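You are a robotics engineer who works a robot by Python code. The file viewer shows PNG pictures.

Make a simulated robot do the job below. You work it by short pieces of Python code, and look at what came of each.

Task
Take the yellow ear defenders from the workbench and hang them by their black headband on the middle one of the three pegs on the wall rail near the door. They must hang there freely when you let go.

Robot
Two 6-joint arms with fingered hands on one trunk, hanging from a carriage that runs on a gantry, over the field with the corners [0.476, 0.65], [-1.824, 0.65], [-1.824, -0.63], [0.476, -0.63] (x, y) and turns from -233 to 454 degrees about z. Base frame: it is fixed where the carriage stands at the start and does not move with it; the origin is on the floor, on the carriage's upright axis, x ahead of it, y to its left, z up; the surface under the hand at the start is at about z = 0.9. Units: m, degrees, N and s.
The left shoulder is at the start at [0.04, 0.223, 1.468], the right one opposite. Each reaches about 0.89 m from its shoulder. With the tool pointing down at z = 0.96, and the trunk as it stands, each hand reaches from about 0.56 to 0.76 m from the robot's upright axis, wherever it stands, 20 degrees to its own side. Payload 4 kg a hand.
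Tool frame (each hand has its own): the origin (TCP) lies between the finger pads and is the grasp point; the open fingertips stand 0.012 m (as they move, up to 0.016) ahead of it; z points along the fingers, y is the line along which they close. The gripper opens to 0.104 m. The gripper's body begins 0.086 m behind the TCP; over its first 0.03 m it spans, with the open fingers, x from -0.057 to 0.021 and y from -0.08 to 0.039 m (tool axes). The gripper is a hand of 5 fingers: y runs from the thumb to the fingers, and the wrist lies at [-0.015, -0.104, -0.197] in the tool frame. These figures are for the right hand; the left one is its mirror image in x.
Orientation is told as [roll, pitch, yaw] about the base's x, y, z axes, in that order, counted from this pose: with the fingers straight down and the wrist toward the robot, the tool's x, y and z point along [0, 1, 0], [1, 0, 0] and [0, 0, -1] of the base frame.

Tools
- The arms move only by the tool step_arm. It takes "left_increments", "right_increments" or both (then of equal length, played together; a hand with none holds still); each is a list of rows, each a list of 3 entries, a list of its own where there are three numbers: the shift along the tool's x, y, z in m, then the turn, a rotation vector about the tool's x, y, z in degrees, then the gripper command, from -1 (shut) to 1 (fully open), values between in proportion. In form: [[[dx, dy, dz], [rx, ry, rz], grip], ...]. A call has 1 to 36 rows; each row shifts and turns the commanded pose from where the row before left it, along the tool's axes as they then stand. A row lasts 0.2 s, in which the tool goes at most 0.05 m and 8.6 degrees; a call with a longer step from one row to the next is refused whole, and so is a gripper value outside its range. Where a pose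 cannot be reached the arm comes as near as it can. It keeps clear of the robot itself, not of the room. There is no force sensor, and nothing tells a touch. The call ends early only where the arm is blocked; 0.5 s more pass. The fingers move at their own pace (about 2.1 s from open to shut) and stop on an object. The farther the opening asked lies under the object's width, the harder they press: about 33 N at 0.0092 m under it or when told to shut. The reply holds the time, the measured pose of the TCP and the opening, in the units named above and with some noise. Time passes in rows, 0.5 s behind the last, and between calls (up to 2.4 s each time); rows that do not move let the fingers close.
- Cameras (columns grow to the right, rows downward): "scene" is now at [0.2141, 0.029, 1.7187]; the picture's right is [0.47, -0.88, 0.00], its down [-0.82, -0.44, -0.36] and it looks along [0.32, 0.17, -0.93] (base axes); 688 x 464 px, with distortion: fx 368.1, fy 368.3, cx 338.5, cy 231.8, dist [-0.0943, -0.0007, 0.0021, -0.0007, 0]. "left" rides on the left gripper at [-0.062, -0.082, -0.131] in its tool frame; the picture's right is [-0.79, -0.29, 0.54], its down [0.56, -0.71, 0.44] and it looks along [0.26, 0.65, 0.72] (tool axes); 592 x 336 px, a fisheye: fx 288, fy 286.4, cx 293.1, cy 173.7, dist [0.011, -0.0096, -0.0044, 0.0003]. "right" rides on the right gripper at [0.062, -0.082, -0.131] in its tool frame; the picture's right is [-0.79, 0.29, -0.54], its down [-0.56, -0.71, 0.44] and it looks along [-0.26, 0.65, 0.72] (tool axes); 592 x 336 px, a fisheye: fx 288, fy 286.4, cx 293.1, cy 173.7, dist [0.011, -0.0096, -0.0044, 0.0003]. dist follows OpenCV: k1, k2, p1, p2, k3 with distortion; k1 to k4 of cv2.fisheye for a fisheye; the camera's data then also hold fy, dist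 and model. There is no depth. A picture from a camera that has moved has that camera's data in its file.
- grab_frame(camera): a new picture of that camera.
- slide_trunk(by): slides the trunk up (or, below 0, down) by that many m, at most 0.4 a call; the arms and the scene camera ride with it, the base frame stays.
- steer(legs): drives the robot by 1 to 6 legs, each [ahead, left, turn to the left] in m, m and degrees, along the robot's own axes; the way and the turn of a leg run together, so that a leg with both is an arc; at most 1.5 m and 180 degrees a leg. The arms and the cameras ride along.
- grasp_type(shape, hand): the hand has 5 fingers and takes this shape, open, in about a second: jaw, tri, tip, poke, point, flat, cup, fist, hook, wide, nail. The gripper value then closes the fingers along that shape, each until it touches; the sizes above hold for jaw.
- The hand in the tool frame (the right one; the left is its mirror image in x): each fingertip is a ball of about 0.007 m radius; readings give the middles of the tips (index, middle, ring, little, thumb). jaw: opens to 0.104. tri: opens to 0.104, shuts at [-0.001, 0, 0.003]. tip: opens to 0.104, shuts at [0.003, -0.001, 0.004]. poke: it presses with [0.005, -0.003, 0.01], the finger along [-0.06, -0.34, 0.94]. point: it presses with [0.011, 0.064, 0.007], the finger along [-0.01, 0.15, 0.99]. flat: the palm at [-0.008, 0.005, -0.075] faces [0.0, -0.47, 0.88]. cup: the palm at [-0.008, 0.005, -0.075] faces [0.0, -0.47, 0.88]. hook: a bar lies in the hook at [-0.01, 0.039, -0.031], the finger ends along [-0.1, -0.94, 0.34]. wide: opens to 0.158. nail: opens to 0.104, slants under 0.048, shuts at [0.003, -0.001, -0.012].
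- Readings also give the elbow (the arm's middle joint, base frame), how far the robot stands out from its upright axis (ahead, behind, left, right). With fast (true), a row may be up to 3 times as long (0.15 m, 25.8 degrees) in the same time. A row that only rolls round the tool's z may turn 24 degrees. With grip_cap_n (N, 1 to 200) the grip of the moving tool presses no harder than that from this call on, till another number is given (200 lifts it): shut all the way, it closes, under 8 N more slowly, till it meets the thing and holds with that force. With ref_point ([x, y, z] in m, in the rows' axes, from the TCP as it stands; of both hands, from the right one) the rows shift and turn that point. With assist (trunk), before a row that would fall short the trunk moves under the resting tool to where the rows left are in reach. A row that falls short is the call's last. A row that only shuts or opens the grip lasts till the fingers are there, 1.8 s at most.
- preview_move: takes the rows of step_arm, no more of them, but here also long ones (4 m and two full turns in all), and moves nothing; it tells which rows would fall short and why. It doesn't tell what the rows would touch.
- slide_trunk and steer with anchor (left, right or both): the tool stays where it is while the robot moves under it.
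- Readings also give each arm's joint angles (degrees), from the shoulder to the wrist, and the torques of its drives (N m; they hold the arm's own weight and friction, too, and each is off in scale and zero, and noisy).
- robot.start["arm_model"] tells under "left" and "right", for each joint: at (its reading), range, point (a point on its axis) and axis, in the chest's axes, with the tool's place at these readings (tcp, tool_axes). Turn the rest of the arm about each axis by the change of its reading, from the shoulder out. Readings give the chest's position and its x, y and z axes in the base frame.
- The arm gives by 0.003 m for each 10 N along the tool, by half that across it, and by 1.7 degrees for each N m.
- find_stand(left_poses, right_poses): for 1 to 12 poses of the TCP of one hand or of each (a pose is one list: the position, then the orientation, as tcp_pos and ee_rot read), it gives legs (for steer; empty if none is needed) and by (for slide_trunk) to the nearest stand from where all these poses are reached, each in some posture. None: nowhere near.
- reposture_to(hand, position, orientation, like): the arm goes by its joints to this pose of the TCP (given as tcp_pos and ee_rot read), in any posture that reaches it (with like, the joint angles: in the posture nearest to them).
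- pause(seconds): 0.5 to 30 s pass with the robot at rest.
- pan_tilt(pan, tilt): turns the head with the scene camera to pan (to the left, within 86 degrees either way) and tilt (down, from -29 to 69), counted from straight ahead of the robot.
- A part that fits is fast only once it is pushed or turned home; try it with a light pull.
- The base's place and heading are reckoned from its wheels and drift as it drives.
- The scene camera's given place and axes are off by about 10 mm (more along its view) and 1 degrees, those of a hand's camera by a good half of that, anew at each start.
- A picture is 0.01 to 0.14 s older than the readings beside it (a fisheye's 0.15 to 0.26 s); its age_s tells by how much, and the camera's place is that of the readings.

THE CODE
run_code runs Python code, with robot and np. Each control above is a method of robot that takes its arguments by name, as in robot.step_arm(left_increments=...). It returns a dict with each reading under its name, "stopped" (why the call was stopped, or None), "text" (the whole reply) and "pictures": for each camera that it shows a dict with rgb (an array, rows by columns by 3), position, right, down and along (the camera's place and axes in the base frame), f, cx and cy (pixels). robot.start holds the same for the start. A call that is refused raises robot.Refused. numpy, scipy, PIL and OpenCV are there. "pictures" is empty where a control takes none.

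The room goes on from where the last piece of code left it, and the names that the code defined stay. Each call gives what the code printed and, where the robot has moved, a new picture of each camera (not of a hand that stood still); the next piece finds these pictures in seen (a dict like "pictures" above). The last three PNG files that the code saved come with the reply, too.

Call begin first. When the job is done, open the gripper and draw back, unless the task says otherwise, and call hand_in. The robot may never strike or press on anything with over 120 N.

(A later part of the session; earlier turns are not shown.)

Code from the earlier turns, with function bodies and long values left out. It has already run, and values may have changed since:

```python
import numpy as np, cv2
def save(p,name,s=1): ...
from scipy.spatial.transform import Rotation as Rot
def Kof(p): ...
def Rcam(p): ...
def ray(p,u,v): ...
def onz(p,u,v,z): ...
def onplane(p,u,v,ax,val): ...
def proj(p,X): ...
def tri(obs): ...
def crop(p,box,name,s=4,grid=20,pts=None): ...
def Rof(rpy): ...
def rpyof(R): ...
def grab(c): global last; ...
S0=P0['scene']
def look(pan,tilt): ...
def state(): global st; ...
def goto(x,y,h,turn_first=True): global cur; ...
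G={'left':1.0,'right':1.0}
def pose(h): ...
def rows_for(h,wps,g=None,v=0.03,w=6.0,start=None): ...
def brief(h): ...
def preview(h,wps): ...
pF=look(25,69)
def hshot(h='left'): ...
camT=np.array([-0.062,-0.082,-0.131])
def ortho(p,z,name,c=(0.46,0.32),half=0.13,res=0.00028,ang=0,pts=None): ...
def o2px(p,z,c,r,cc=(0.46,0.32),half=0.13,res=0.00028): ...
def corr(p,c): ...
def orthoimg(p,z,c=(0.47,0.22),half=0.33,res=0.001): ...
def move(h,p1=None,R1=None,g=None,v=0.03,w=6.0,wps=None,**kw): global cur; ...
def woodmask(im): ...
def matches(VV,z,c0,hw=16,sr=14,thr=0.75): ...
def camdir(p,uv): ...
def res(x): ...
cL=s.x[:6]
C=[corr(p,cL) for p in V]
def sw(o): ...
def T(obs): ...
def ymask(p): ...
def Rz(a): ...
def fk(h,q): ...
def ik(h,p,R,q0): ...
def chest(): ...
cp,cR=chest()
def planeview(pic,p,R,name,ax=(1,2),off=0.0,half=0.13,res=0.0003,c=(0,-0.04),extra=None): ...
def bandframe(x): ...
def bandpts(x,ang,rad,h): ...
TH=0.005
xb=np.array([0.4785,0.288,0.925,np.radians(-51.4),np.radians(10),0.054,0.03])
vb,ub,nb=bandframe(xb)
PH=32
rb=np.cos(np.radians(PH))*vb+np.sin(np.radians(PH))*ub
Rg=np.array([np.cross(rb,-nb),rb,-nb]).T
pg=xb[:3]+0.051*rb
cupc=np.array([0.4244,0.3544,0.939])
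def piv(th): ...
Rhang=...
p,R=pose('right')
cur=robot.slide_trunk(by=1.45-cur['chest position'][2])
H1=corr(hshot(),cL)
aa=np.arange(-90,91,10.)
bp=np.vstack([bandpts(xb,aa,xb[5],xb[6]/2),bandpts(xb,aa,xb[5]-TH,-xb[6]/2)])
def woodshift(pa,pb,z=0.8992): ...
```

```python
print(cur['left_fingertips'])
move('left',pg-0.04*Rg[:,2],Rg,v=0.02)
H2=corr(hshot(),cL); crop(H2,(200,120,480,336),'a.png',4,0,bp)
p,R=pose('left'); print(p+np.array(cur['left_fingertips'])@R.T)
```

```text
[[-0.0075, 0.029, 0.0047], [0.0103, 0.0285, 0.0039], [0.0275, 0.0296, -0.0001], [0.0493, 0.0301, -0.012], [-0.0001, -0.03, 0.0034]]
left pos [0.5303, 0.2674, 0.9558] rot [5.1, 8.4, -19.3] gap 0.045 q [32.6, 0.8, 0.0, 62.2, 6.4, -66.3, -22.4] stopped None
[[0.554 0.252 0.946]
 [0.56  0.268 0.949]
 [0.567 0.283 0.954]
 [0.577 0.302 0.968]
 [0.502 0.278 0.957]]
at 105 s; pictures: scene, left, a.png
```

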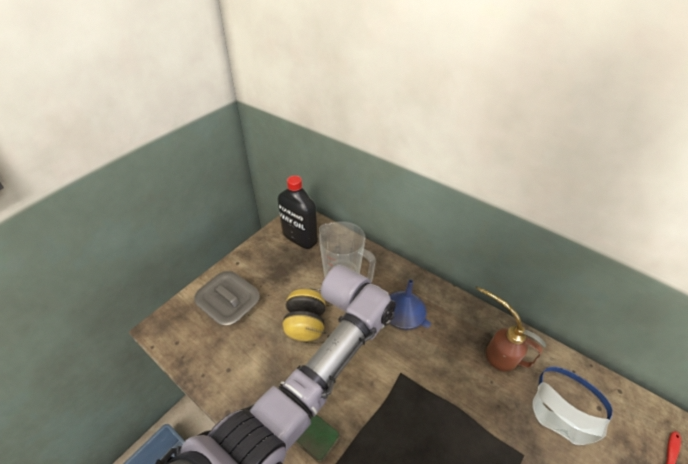

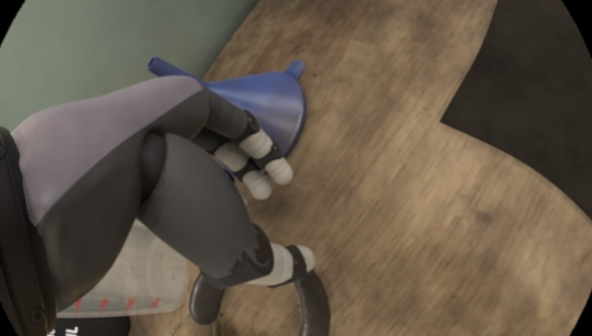

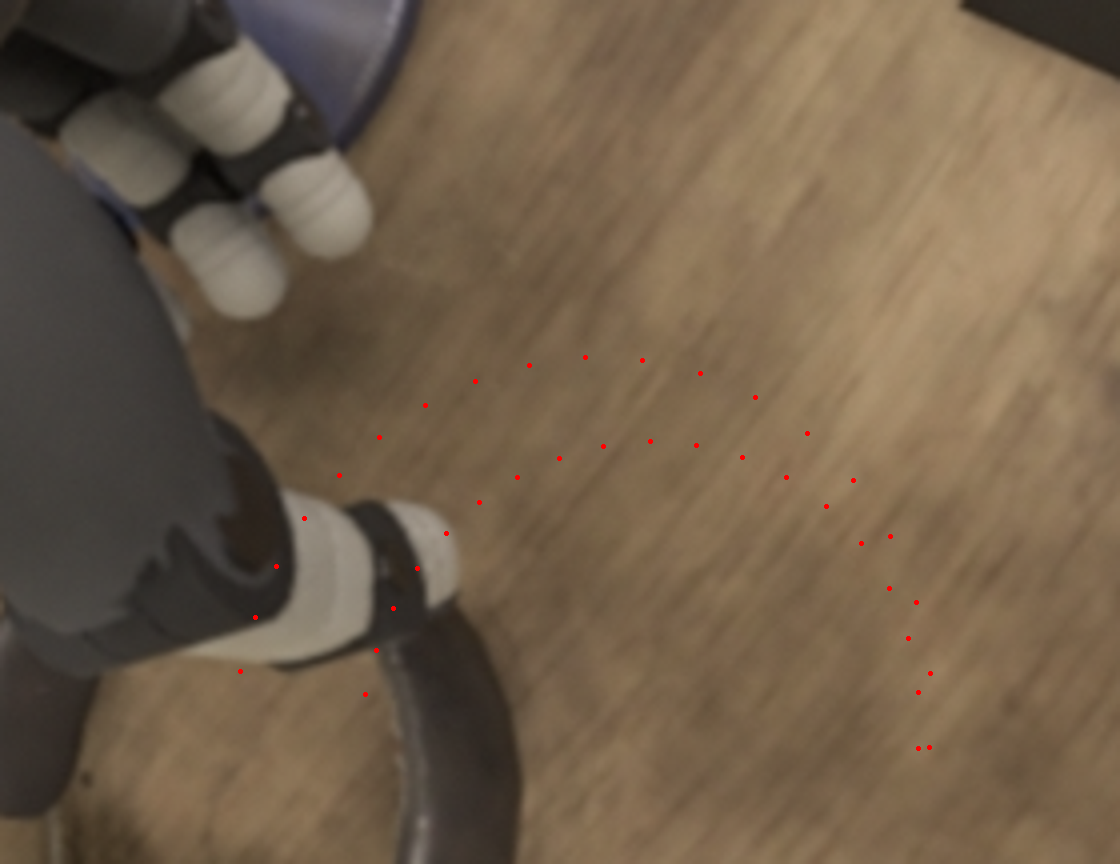

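```python
print(cur['text'])
ortho(H2,0.933,'a.png',c=(0.48,0.34))
move('left',pg-0.13*Rg[:,2],Rg,v=0.015)
H3=corr(hshot(),cL); ortho(H3,0.933,'b.png',c=(0.48,0.34))
```

```text
time: 104.3
left_tcp_pos: [0.5303, 0.2674, 0.9558]
left_ee_rot: [5.1, 8.4, -19.3]
left_finger_gap: 0.045
left_shape: jaw
left_fingertips: [[-0.0075, 0.029, 0.0047], [0.0103, 0.0285, 0.0039], [0.0275, 0.0296, -0.0001], [0.0493, 0.0301, -0.012], [-0.0001, -0.03, 0.0034]]
left_joint angles: [32.6, 0.8, 0.0, 62.2, 6.4, -66.3, -22.4]
left_joint torques: [11.57, 1.28, -0.23, 10.5, -0.5, 0.52, -0.04]
left_elbow: [0.1489, 0.2264, 1.1775]
right_tcp_pos: [0.3899, -0.4265, 1.2243]
right_ee_rot: [-0.1, -0.1, -0.2]
right_finger_gap: 0.1038
right_shape: jaw
right_fingertips: [[0.011, 0.0576, 0.0031], [-0.0094, 0.0589, 0.0039], [-0.0312, 0.0591, -0.0008], [-0.0547, 0.0552, -0.0178], [-0.0001, -0.0595, 0.0026]]
right_joint angles: [14.4, 51.7, 0.0, 122.7, 46.4, -89.2, 25.1]
right_joint torques: [10.96, 13.85, -0.64, 3.3, -0.77, 0.51, -0.2]
right_elbow: [0.018, -0.4938, 1.2501]
left joints allow a turn about the tool's z of: [40.0, -90.0]
trunk travel left (down, up): [-0.623, 0.177]
robot x, y, heading: [-0.1, -0.0011, -0.0]
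stands out: [0.704, 0.094, 0.331, 0.574]
chest position: [-0.1023, -0.0007, 1.4509]
chest axes: [[1.0, -0.0043, 0.0], [0.0043, 1.0, 0.0], [0.0, 0.0, 1.0]]
head pan, tilt: [38.0, 45.1]
left pos [0.539, 0.2512, 1.0466] rot [5.8, 8.3, -18.8] gap 0.045 q [35.7, -1.2, 0.0, 73.3, 3.2, -80.1, -20.2] stopped None
at 107 s; pictures: scene, left, a.png, b.png
```

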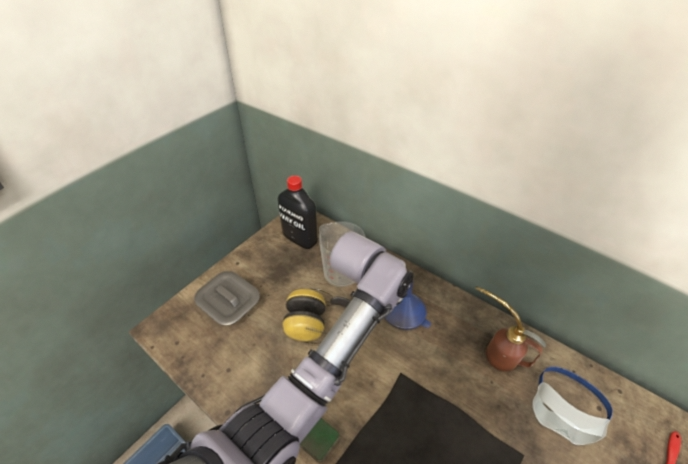

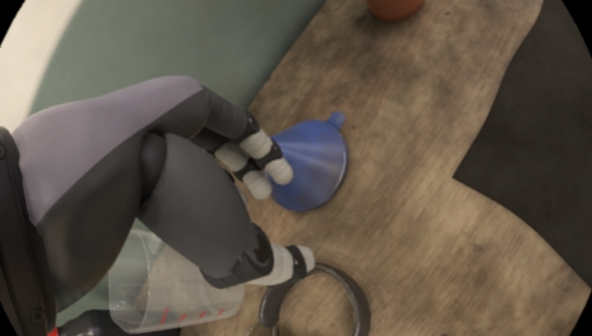

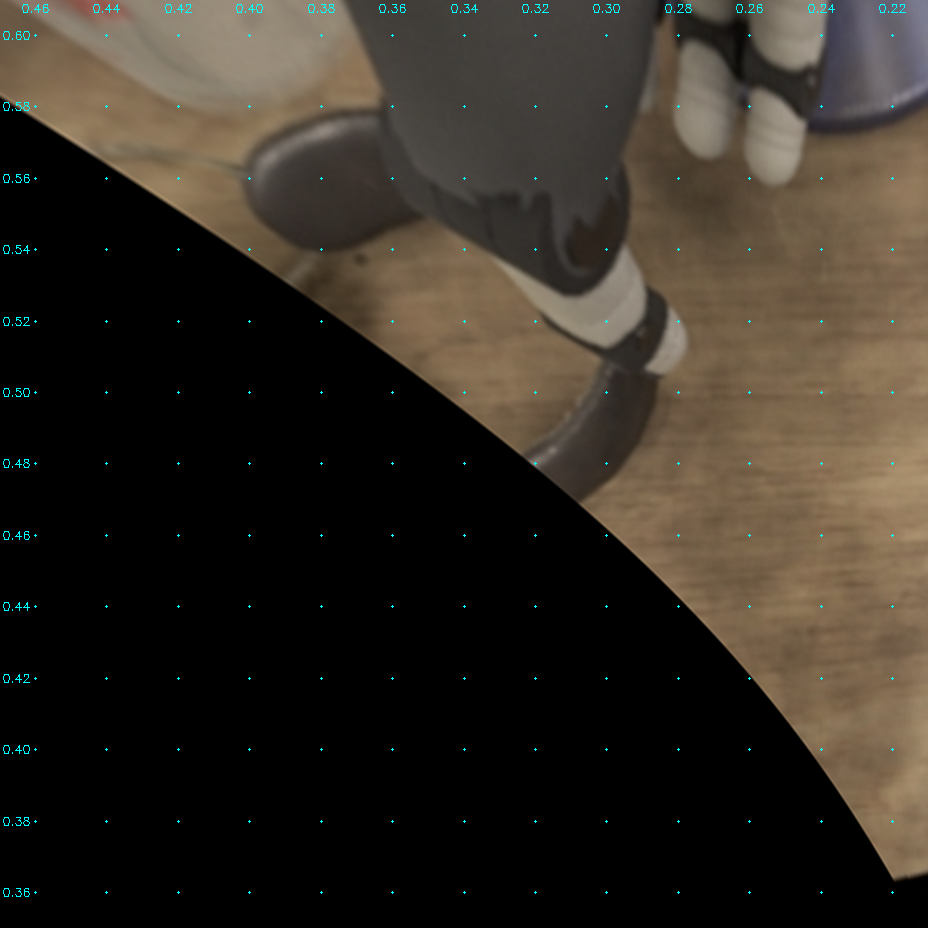

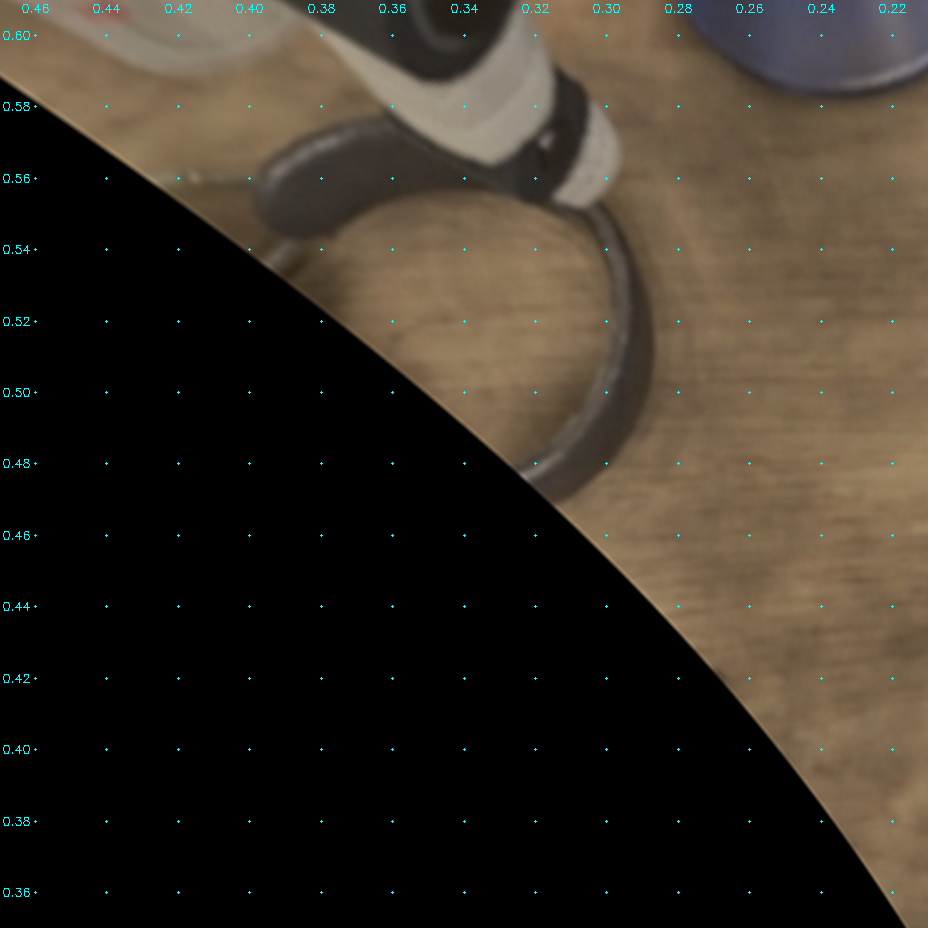

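```python
R=Rof([-10,22,0]); 
p=np.array([0.45,0.40,1.28])-R@camT
print(p)
preview('left',[([0.5,0.28,1.13],None),(p,R)])
move('left',wps=[([0.5,0.28,1.13],None),(p,R)])
N=[corr(hshot(),cL)]
move('left',[0.43,0.40,1.11],Rof([0,8,20]))
N.append(corr(hshot(),cL))
ortho(N[0],0.937,'a.png',c=(0.5,0.38));ortho(N[1],0.937,'b.png',c=(0.5,0.38))
print(woodshift(C[3],N[0]),woodshift(C[3],N[1]))
```

```text
[0.474 0.438 1.12 ]
6 every row is in reach
left fingertips at the last pose, as now bent (base frame): [[0.501, 0.431, 1.106], [0.5, 0.449, 1.103], [0.501, 0.467, 1.103], [0.504, 0.49, 1.111], [0.446, 0.439, 1.128]]
left pos [0.4756, 0.4407, 1.1186] rot [-10.3, 22.1, -0.4] gap 0.045 q [42.0, 26.3, 0.0, 71.3, 32.0, -100.7, -0.7] stopped None
left pos [0.4294, 0.3989, 1.1108] rot [-0.1, 7.7, 20.4] gap 0.045 q [20.7, 20.5, 0.0, 104.1, 10.6, -96.9, 21.9] stopped None
(240, array([-0.001, -0.001]), array([0.002, 0.001])) (193, array([0., 0.]), array([0.002, 0.002]))
at 112 s; pictures: scene, left, a.png, b.png
```

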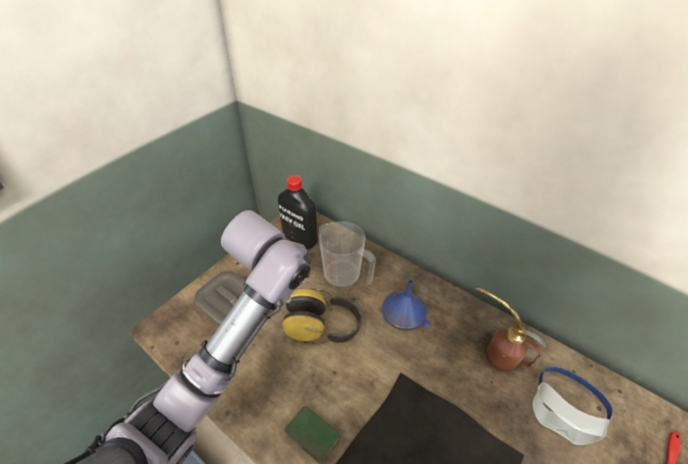

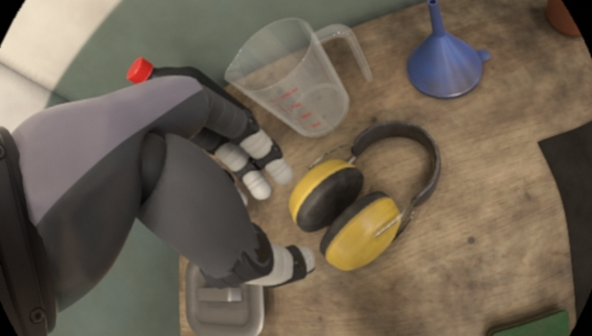

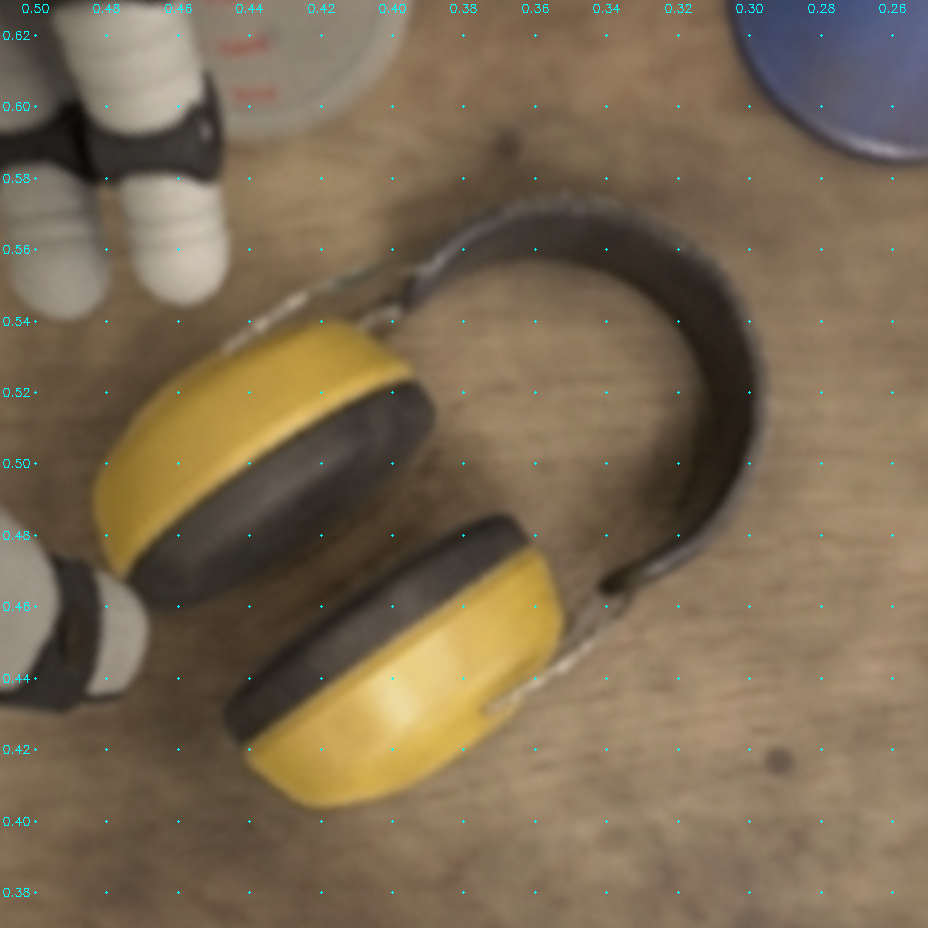

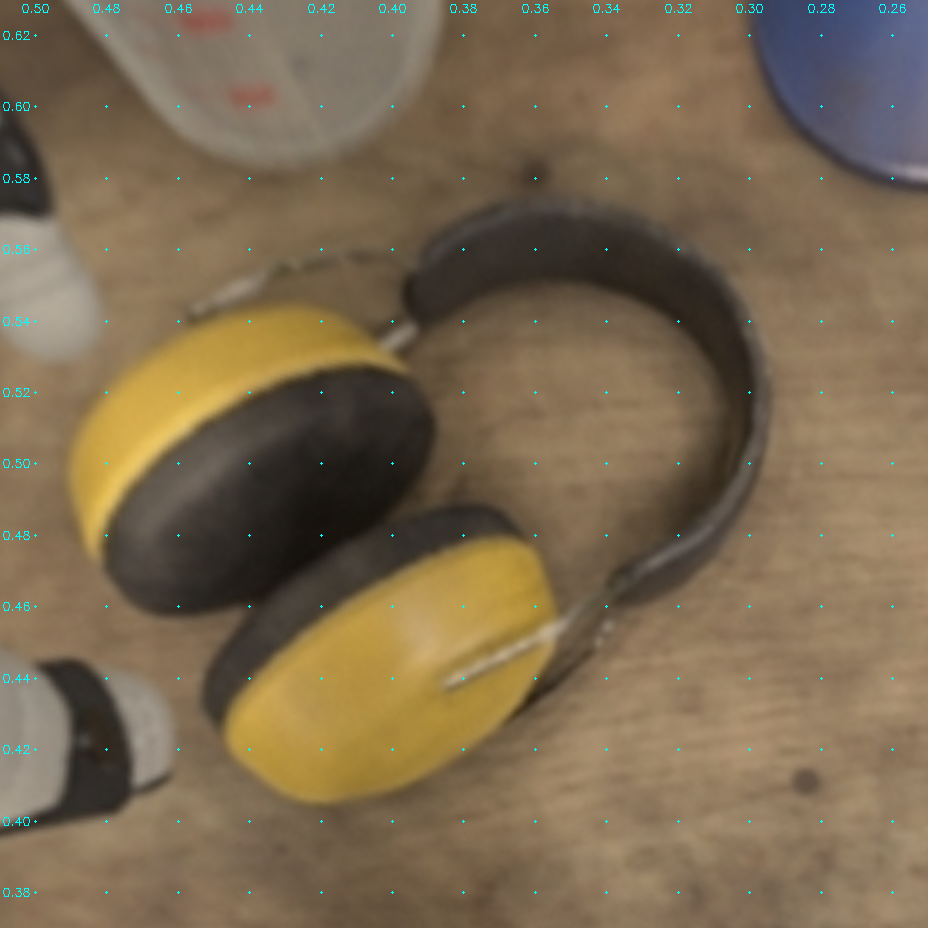

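```python
print('handle tip',tri([(N[1],368,78),(C[2],240,64),(C[4],385,59),(C[8],419,111)]))
print('handle top corner',tri([(N[1],347,30),(C[2],207,20),(C[4],360,3),(C[8],427,58)]))
print('funnel tip',tri([(C[8],513,87),(H2,153,63)]))
print('funnel rim', [onz(C[8],u,v,0.902) for u,v in [(451,135),(490,175),(519,155)]])
print('jug base',[onz(C[8],u,v,0.902) for u,v in [(360,134),(333,120),(389,115)]])
print('jug rim',[onz(C[8],u,v,1.065) for u,v in [(300,35),(345,13),(396,35),(350,72)]])
xb=np.array([0.520,0.3485,0.925,np.radians(-54.7),np.radians(10),0.054,0.03])
bp=np.vstack([bandpts(xb,aa,xb[5],xb[6]/2),bandpts(xb,aa,xb[5]-TH,-xb[6]/2)])
crop(N[1],(220,0,500,280),'a.png',4,20,bp)
```

```text
handle tip (array([0.653, 0.351, 0.933]), [array([ 1.2, -0.4]), array([-0.9, -0.8]), array([-0. , -0.1]), array([-1.1,  1. ])])
handle top corner (array([0.675, 0.351, 1.013]), [array([-1.1, -1.5]), array([-0.4, -1.5]), array([ 0.7, -0.2]), array([-1.2,  3. ])])
funnel tip (array([0.66 , 0.239, 1.021]), [array([-0.6,  0.2]), array([-0.1, -1. ])])
funnel rim [array([0.65 , 0.295, 0.902]), array([0.603, 0.226, 0.902]), array([0.65 , 0.181, 0.902])]
jug base [array([0.612, 0.429, 0.902]), array([0.626, 0.477, 0.902]), array([0.658, 0.395, 0.902])]
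jug rim [array([0.633, 0.494, 1.065]), array([0.684, 0.454, 1.065]), array([0.652, 0.385, 1.065]), array([0.583, 0.418, 1.065])]
at 112 s; pictures: a.png
```

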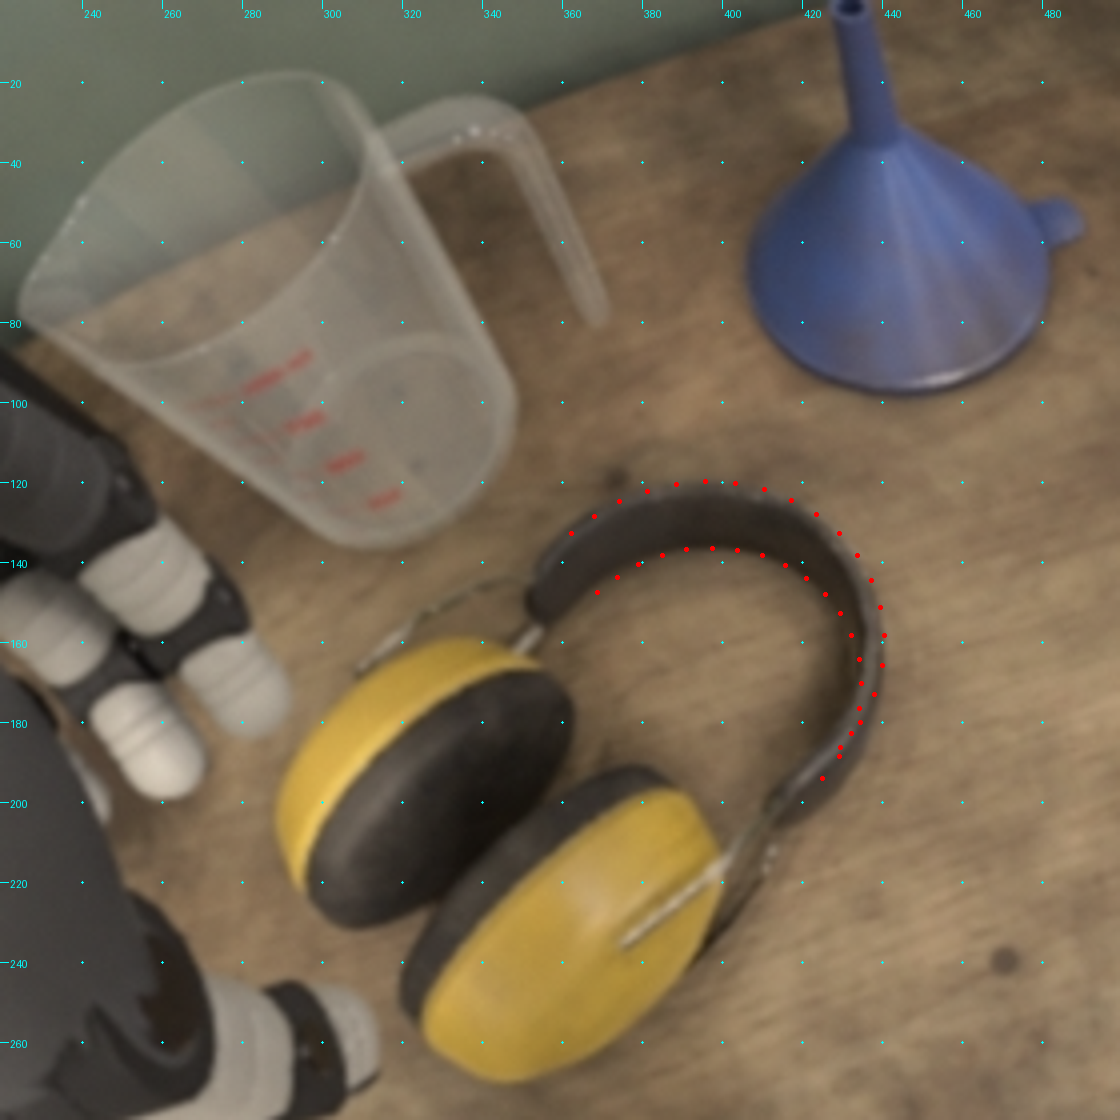

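```python
def grasp_pose(xb,ph,z=0.918):
    vb,ub,nb=bandframe(xb)
    rb=np.cos(np.radians(ph))*vb+np.sin(np.radians(ph))*ub
    Rg=np.array([np.cross(rb,-nb),rb,-nb]).T
    pg=xb[:3]+0.051*rb; pg=pg+nb*(z-pg[2])/nb[2]
    return pg,Rg
pa,Ra=grasp_pose(xb,-3,0.919); print(pa,rpyof(Ra))
wps=[(pa+[-0.01,0,0.17],Ra),(pa+[0,0,0.07],Ra)]
preview('left',wps+[(pa,Ra),(pa+[-0.07,-0.02,0.008],Ra)])
```

```text
[0.547 0.306 0.919] [ -0.529   9.986 -57.746]
17 left hand would fall short: row 14, 15 (row 14: the arm is stretched; short by 0.012 m and 0.0 degrees; another posture of the arm reaches the last pose; with assist the robot looks for a place from which the rows are in reach)
left fingertips at the last pose, as now bent (base frame): [[0.484, 0.258, 0.917], [0.5, 0.267, 0.917], [0.516, 0.276, 0.92], [0.535, 0.285, 0.932], [0.46, 0.311, 0.928]]
at 112 s; pictures: scene
```

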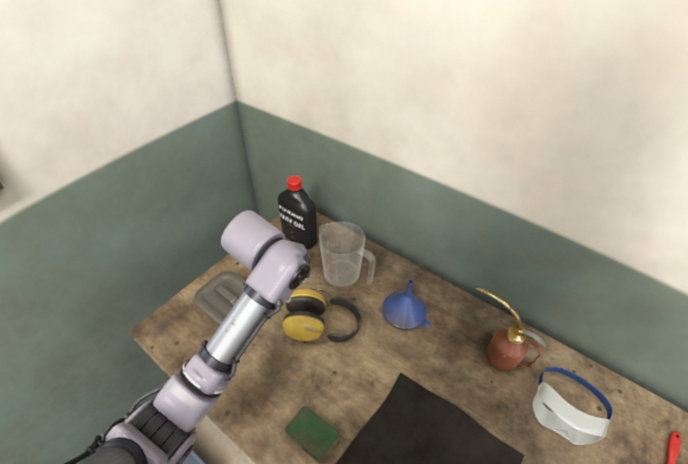

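```python
goto(-0.04,0.04,cur['robot x, y, heading'][2])
wps=[(pa+[-0.01,0,0.17],Ra),(pa+[0,0,0.07],Ra)]
preview('left',wps+[(pa,Ra),(pa+[-0.07,-0.02,0.008],Ra)])
move('left',wps=wps,v=0.025)
H4=corr(hshot(),cL); crop(H4,(200,100,480,336),'a.png',4,0,bp)
print(woodshift(C[3],H4),woodshift(H1,H4))
```

```text
goto [-0.04, 0.0379, -0.4] None
17 every row is in reach
left fingertips at the last pose, as now bent (base frame): [[0.486, 0.256, 0.917], [0.501, 0.266, 0.917], [0.517, 0.274, 0.921], [0.536, 0.284, 0.932], [0.461, 0.31, 0.929]]
left pos [0.5482, 0.3034, 0.9881] rot [-0.5, 9.9, -57.5] gap 0.045 q [33.9, 6.3, 0.0, 69.1, 28.7, -89.0, -57.0] stopped None
(148, array([ 0.   , -0.001]), array([0., 0.])) (227, array([ 0.   , -0.001]), array([0.001, 0.001]))
at 118 s; pictures: scene, right, left, a.png
```

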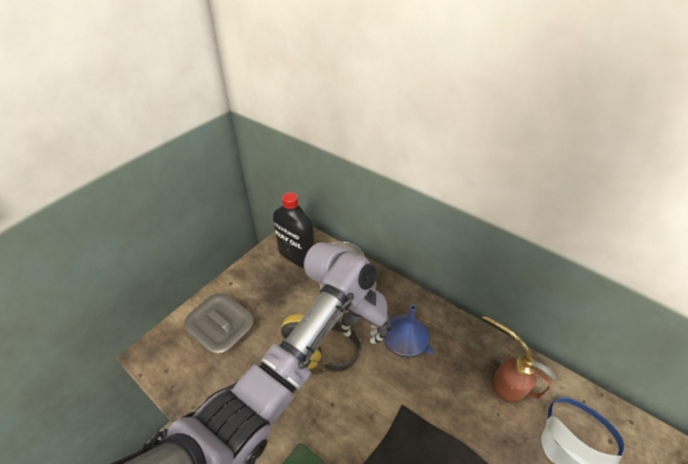

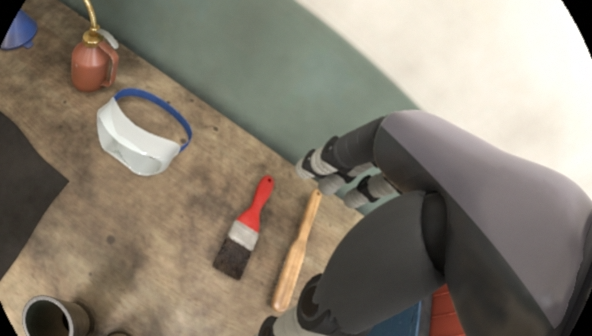

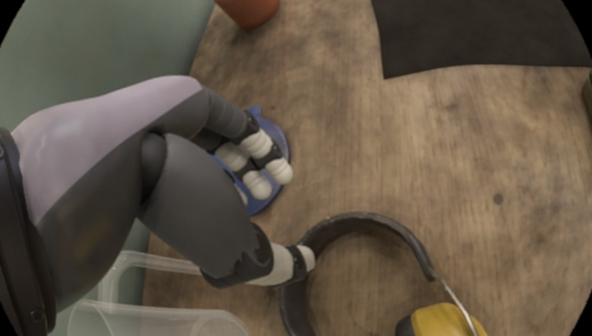

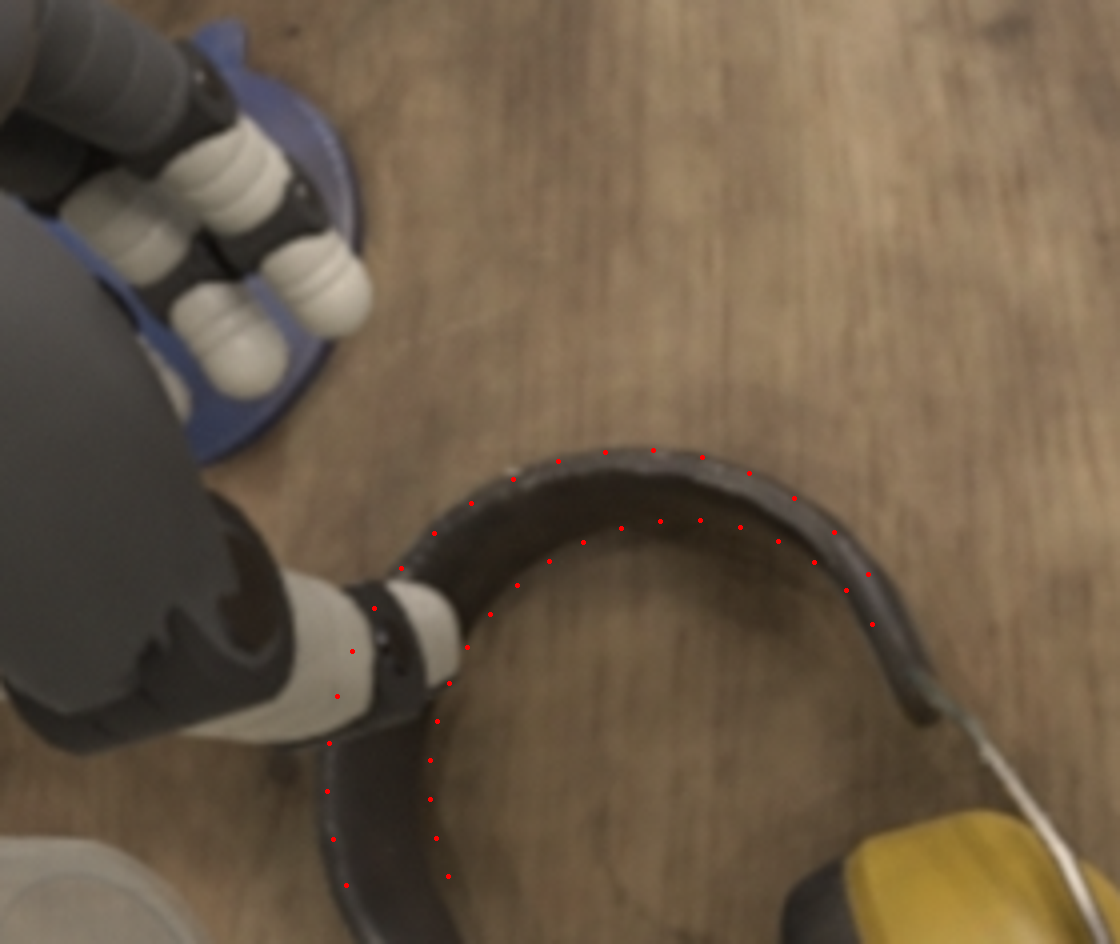

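```python
move('left',pa+[0,0,0.03],Ra,v=0.015,g=-0.25)
H5=corr(hshot(),cL); crop(H5,(200,100,480,336),'a.png',3,0,bp)
move('left',pa+[0,0,0.001],Ra,v=0.008)
H6=corr(hshot(),cL); crop(H6,(200,100,480,336),'b.png',3,0,bp)
p,R=pose('left'); print(p+np.array(cur['left_fingertips'])@R.T)
```

```text
left pos [0.5476, 0.3074, 0.9487] rot [-0.5, 10.0, -57.5] gap 0.0395 q [33.8, 6.2, 0.0, 62.3, 28.8, -82.9, -60.3] stopped None
left pos [0.5459, 0.3059, 0.9207] rot [-0.4, 10.0, -58.1] gap 0.0402 q [34.4, 5.8, 0.0, 56.1, 29.0, -78.1, -63.4] stopped None
[[0.553 0.28  0.912]
 [0.568 0.289 0.912]
 [0.584 0.299 0.916]
 [0.603 0.306 0.927]
 [0.531 0.329 0.922]]
at 121 s; pictures: scene, left, a.png, b.png
```

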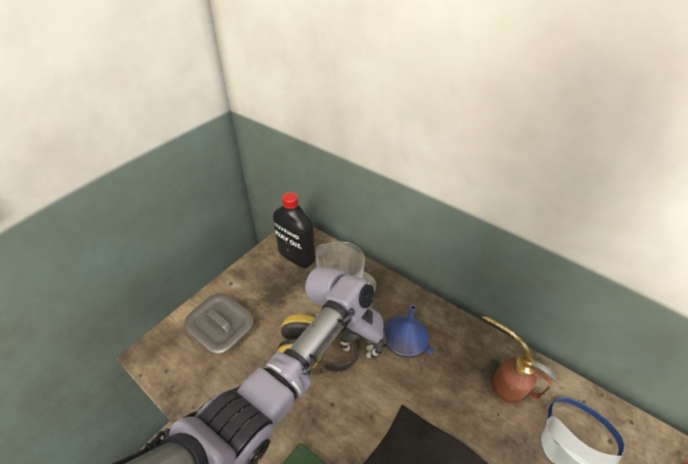

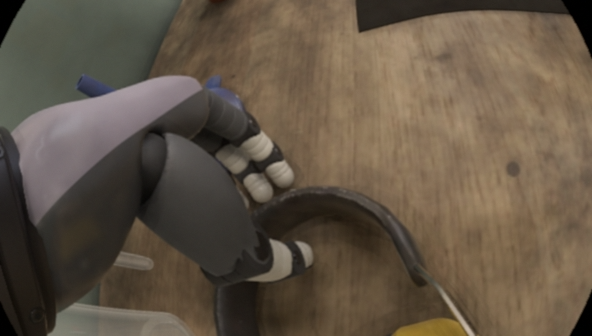

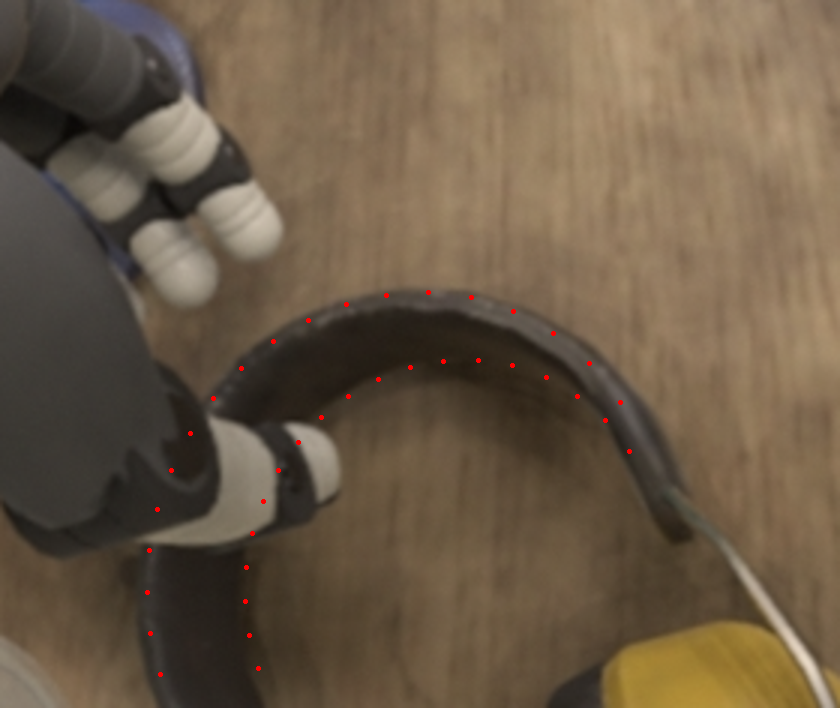

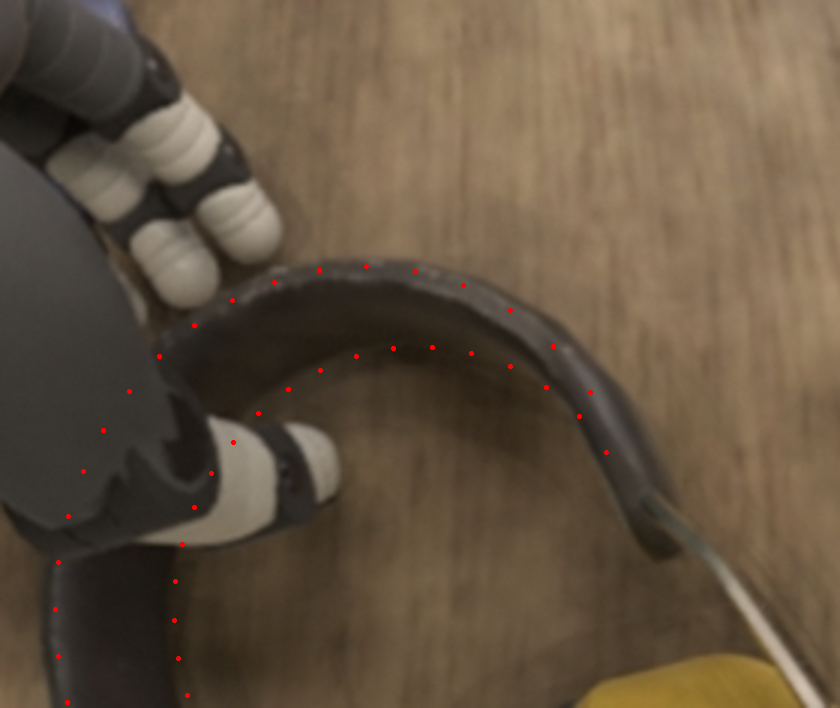

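```python
def grip(h,g,n=1,**kw):
    global cur
    G[h]=g
    cur=robot.step_arm(**{h+'_increments':[[[0,0,0],[0,0,0],float(g)]]*n},**kw); brief(h); print(cur[h+'_fingertips'])
move('left',pa,Ra,v=0.008)
grip('left',-1,3)
H7=corr(hshot(),cL); crop(H7,(200,100,480,336),'a.png',4,0,bp)
```

```text
left pos [0.5468, 0.3062, 0.9196] rot [-0.9, 9.8, -57.8] gap 0.0402 q [35.1, 5.8, 0.0, 54.5, 29.2, -77.6, -63.2] stopped None
left pos [0.5469, 0.306, 0.9196] rot [-0.9, 9.7, -57.8] gap 0.0 q [35.0, 5.9, 0.0, 54.6, 29.3, -77.6, -63.3] stopped None
[[-0.006, 0.0068, 0.0043], [0.0101, 0.0065, 0.0037], [0.0264, 0.0024, 0.0001], [0.0447, 0.0033, -0.0127], [0.0001, -0.0099, 0.0023]]
at 124 s; pictures: scene, left, a.png
```

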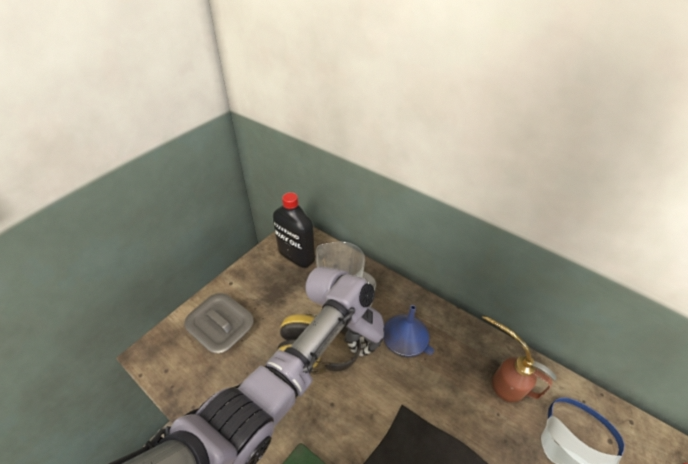

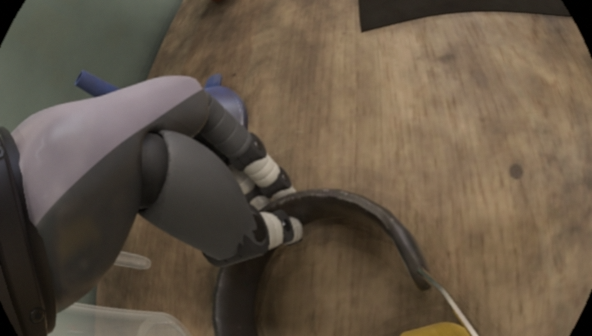

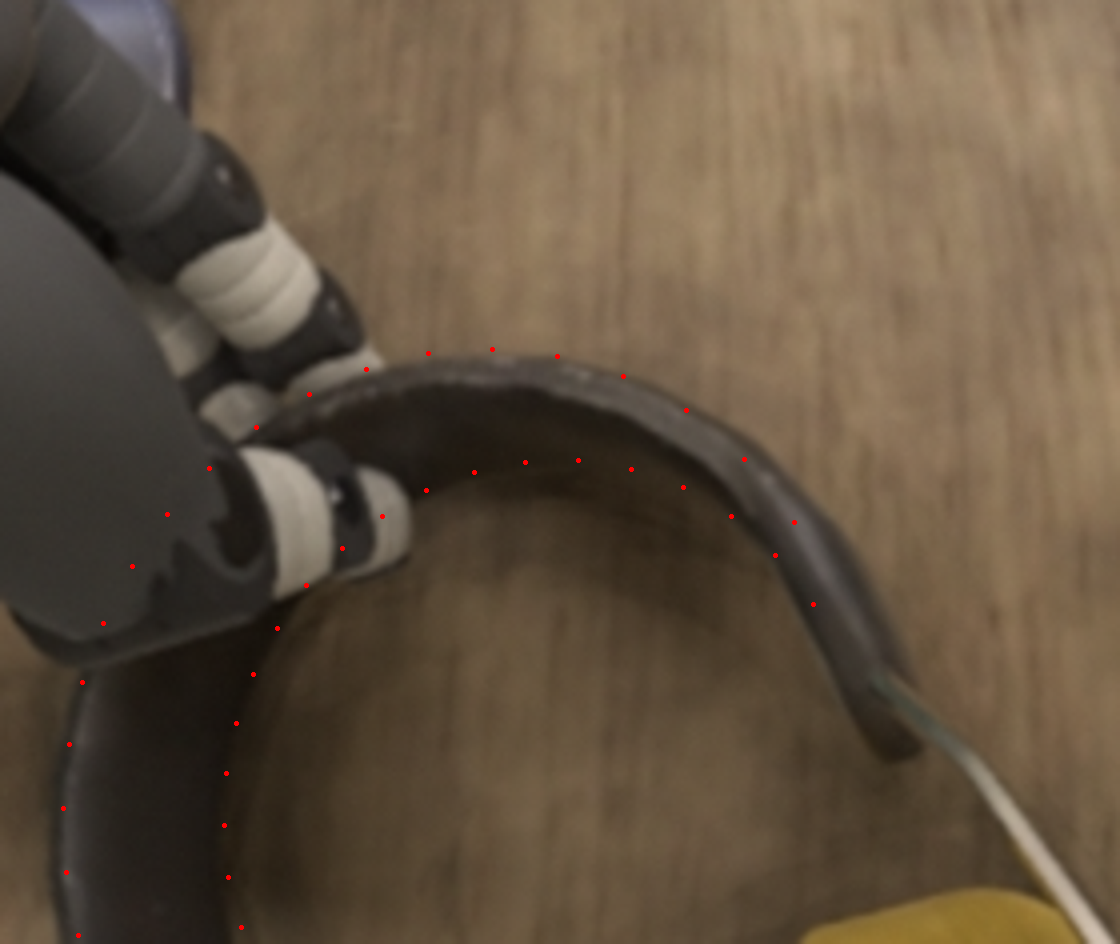

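```python
pa2=pa+[-0.07,0.01,0.0]; Ra2=Rz(12)@Ra
move('left',wps=[(pa+[0,0,0.005],Ra),(pa2+[0,0,0.005],Ra2)],v=0.008,w=2)
H8=corr(hshot(),cL); save(H8,'a.png',2); print(cur['left_fingertips'])
```

```text
left pos [0.4778, 0.314, 0.923] rot [-0.4, 10.4, -46.0] gap 0.0 q [17.5, 7.4, 0.0, 81.9, 26.7, -81.2, -46.4] stopped None
[[-0.006, 0.0068, 0.0043], [0.0101, 0.0065, 0.0037], [0.0264, 0.0024, 0.0001], [0.0439, 0.0018, -0.012], [0.0006, -0.0114, 0.002]]
at 128 s; pictures: scene, left, a.png
```

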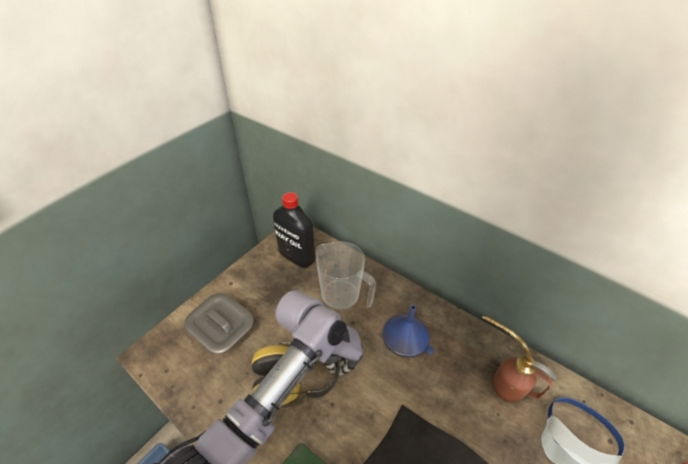

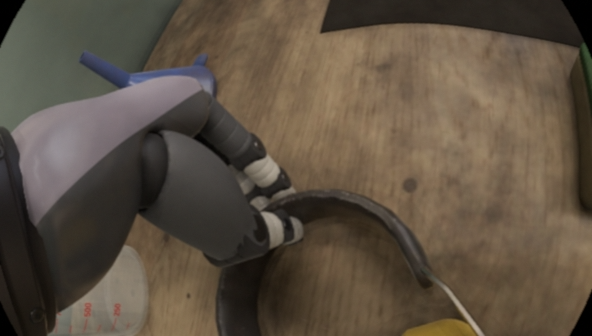

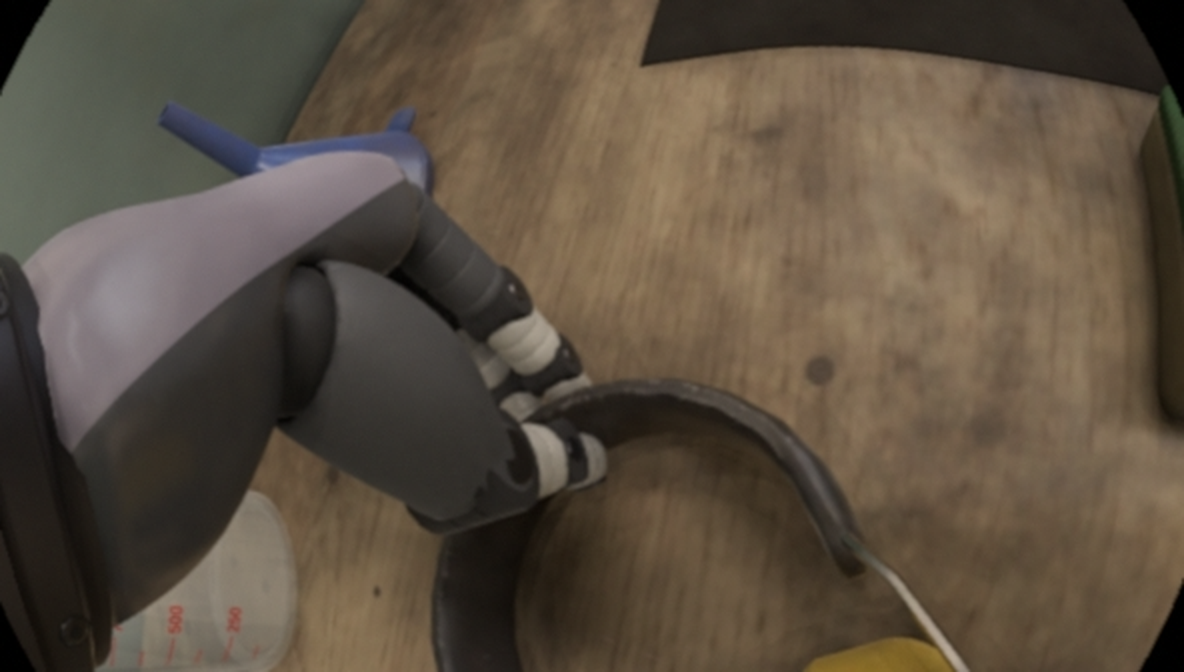

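```python
move('left',pa2+[0,0,0.0],Ra2,v=0.004)
grip('left',-0.25,2)
p,R=pose('left')
move('left',p+[0,0,0.07],R,v=0.015)
H9=corr(hshot(),cL)
xb2=xb.copy(); xb2[:3]=pa2+Rz(12)@(xb[:3]-pa); xb2[3]+=np.radians(12)
cupc=pa2+Rz(12)@(np.array([0.470,0.4175,0.939])-pa)
print(xb2,cupc)
def bpts(x): return np.vstack([bandpts(x,aa,x[5],x[6]/2),bandpts(x,aa,x[5]-TH,-x[6]/2)])
crop(H9,(200,100,480,336),'a.png',4,0,bpts(xb2))
ortho(H9,0.937,'b.png',c=(0.44,0.34))
pg,Rg=grasp_pose(xb2,32,0.9185); print(pg,rpyof(Rg))
vb,ub,nb=bandframe(xb2)
cp,cR=chest(); q=np.array(cur['left_joint angles'])
for th in (0,15,30,45,60,75):
    p,R=piv(th); q,e=ik('left',cR.T@(p-cp),cR.T@R,q); pts=fk('left',q)[2]@cR.T+cp
    print(th,p,np.round(q),round(e,2),'wrist',pts[5],'elbow',pts[3])
```

```text
left pos [0.4775, 0.3159, 0.9193] rot [-0.6, 10.1, -45.4] gap 0.0 q [17.2, 7.8, 0.0, 81.7, 27.2, -80.5, -46.2] stopped None
left pos [0.4773, 0.3158, 0.9193] rot [-0.5, 10.2, -45.4] gap 0.04 q [17.2, 7.7, 0.0, 81.7, 27.0, -80.5, -46.2] stopped None
[[-0.0075, 0.0276, 0.0042], [0.0098, 0.0259, 0.0042], [0.0273, 0.0267, 0.0], [0.0492, 0.0264, -0.0121], [-0.0006, -0.0275, 0.002]]
left pos [0.477, 0.3176, 0.9901] rot [-0.3, 10.2, -45.4] gap 0.0387 q [18.2, 9.0, 0.0, 93.0, 27.9, -91.4, -40.7] stopped None
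[ 0.442  0.352  0.925 -0.745  0.175  0.054  0.03 ] [0.378 0.409 0.939]
[0.491 0.343 0.918] [  5.338   8.468 -10.305]
0 [0.491 0.343 0.919] [ 14.   4.   0.  83.   5. -68. -13.] 0.0 wrist [0.418 0.353 1.13 ] elbow [0.108 0.287 1.124]
15 [0.492 0.342 0.952] [  7.  11.   0.  95.  20. -61. -10.] 0.0 wrist [0.38  0.388 1.141] elbow [0.068 0.327 1.118]
30 [0.486 0.347 0.987] [ -1.  19.   0. 102.  37. -48.  -7.] 0.0 wrist [0.341 0.423 1.139] elbow [0.025 0.378 1.126]
45 [0.475 0.358 1.019] [ -8.  29.   0. 106.  57. -30. -10.] 0.0 wrist [0.304 0.457 1.125] elbow [-0.015  0.432  1.149]
60 [0.457 0.374 1.047] [-14.  45.   0. 104. 122. -14. -56.] 0.0 wrist [0.272 0.487 1.1  ] elbow [-0.031  0.506  1.206]
75 [0.436 0.394 1.067] [-11.  47.   0.  86. 164. -35. -90.] 2.51 wrist [0.269 0.522 1.07 ] elbow [-0.014  0.515  1.214]
at 133 s; pictures: scene, left, a.png, b.png
```

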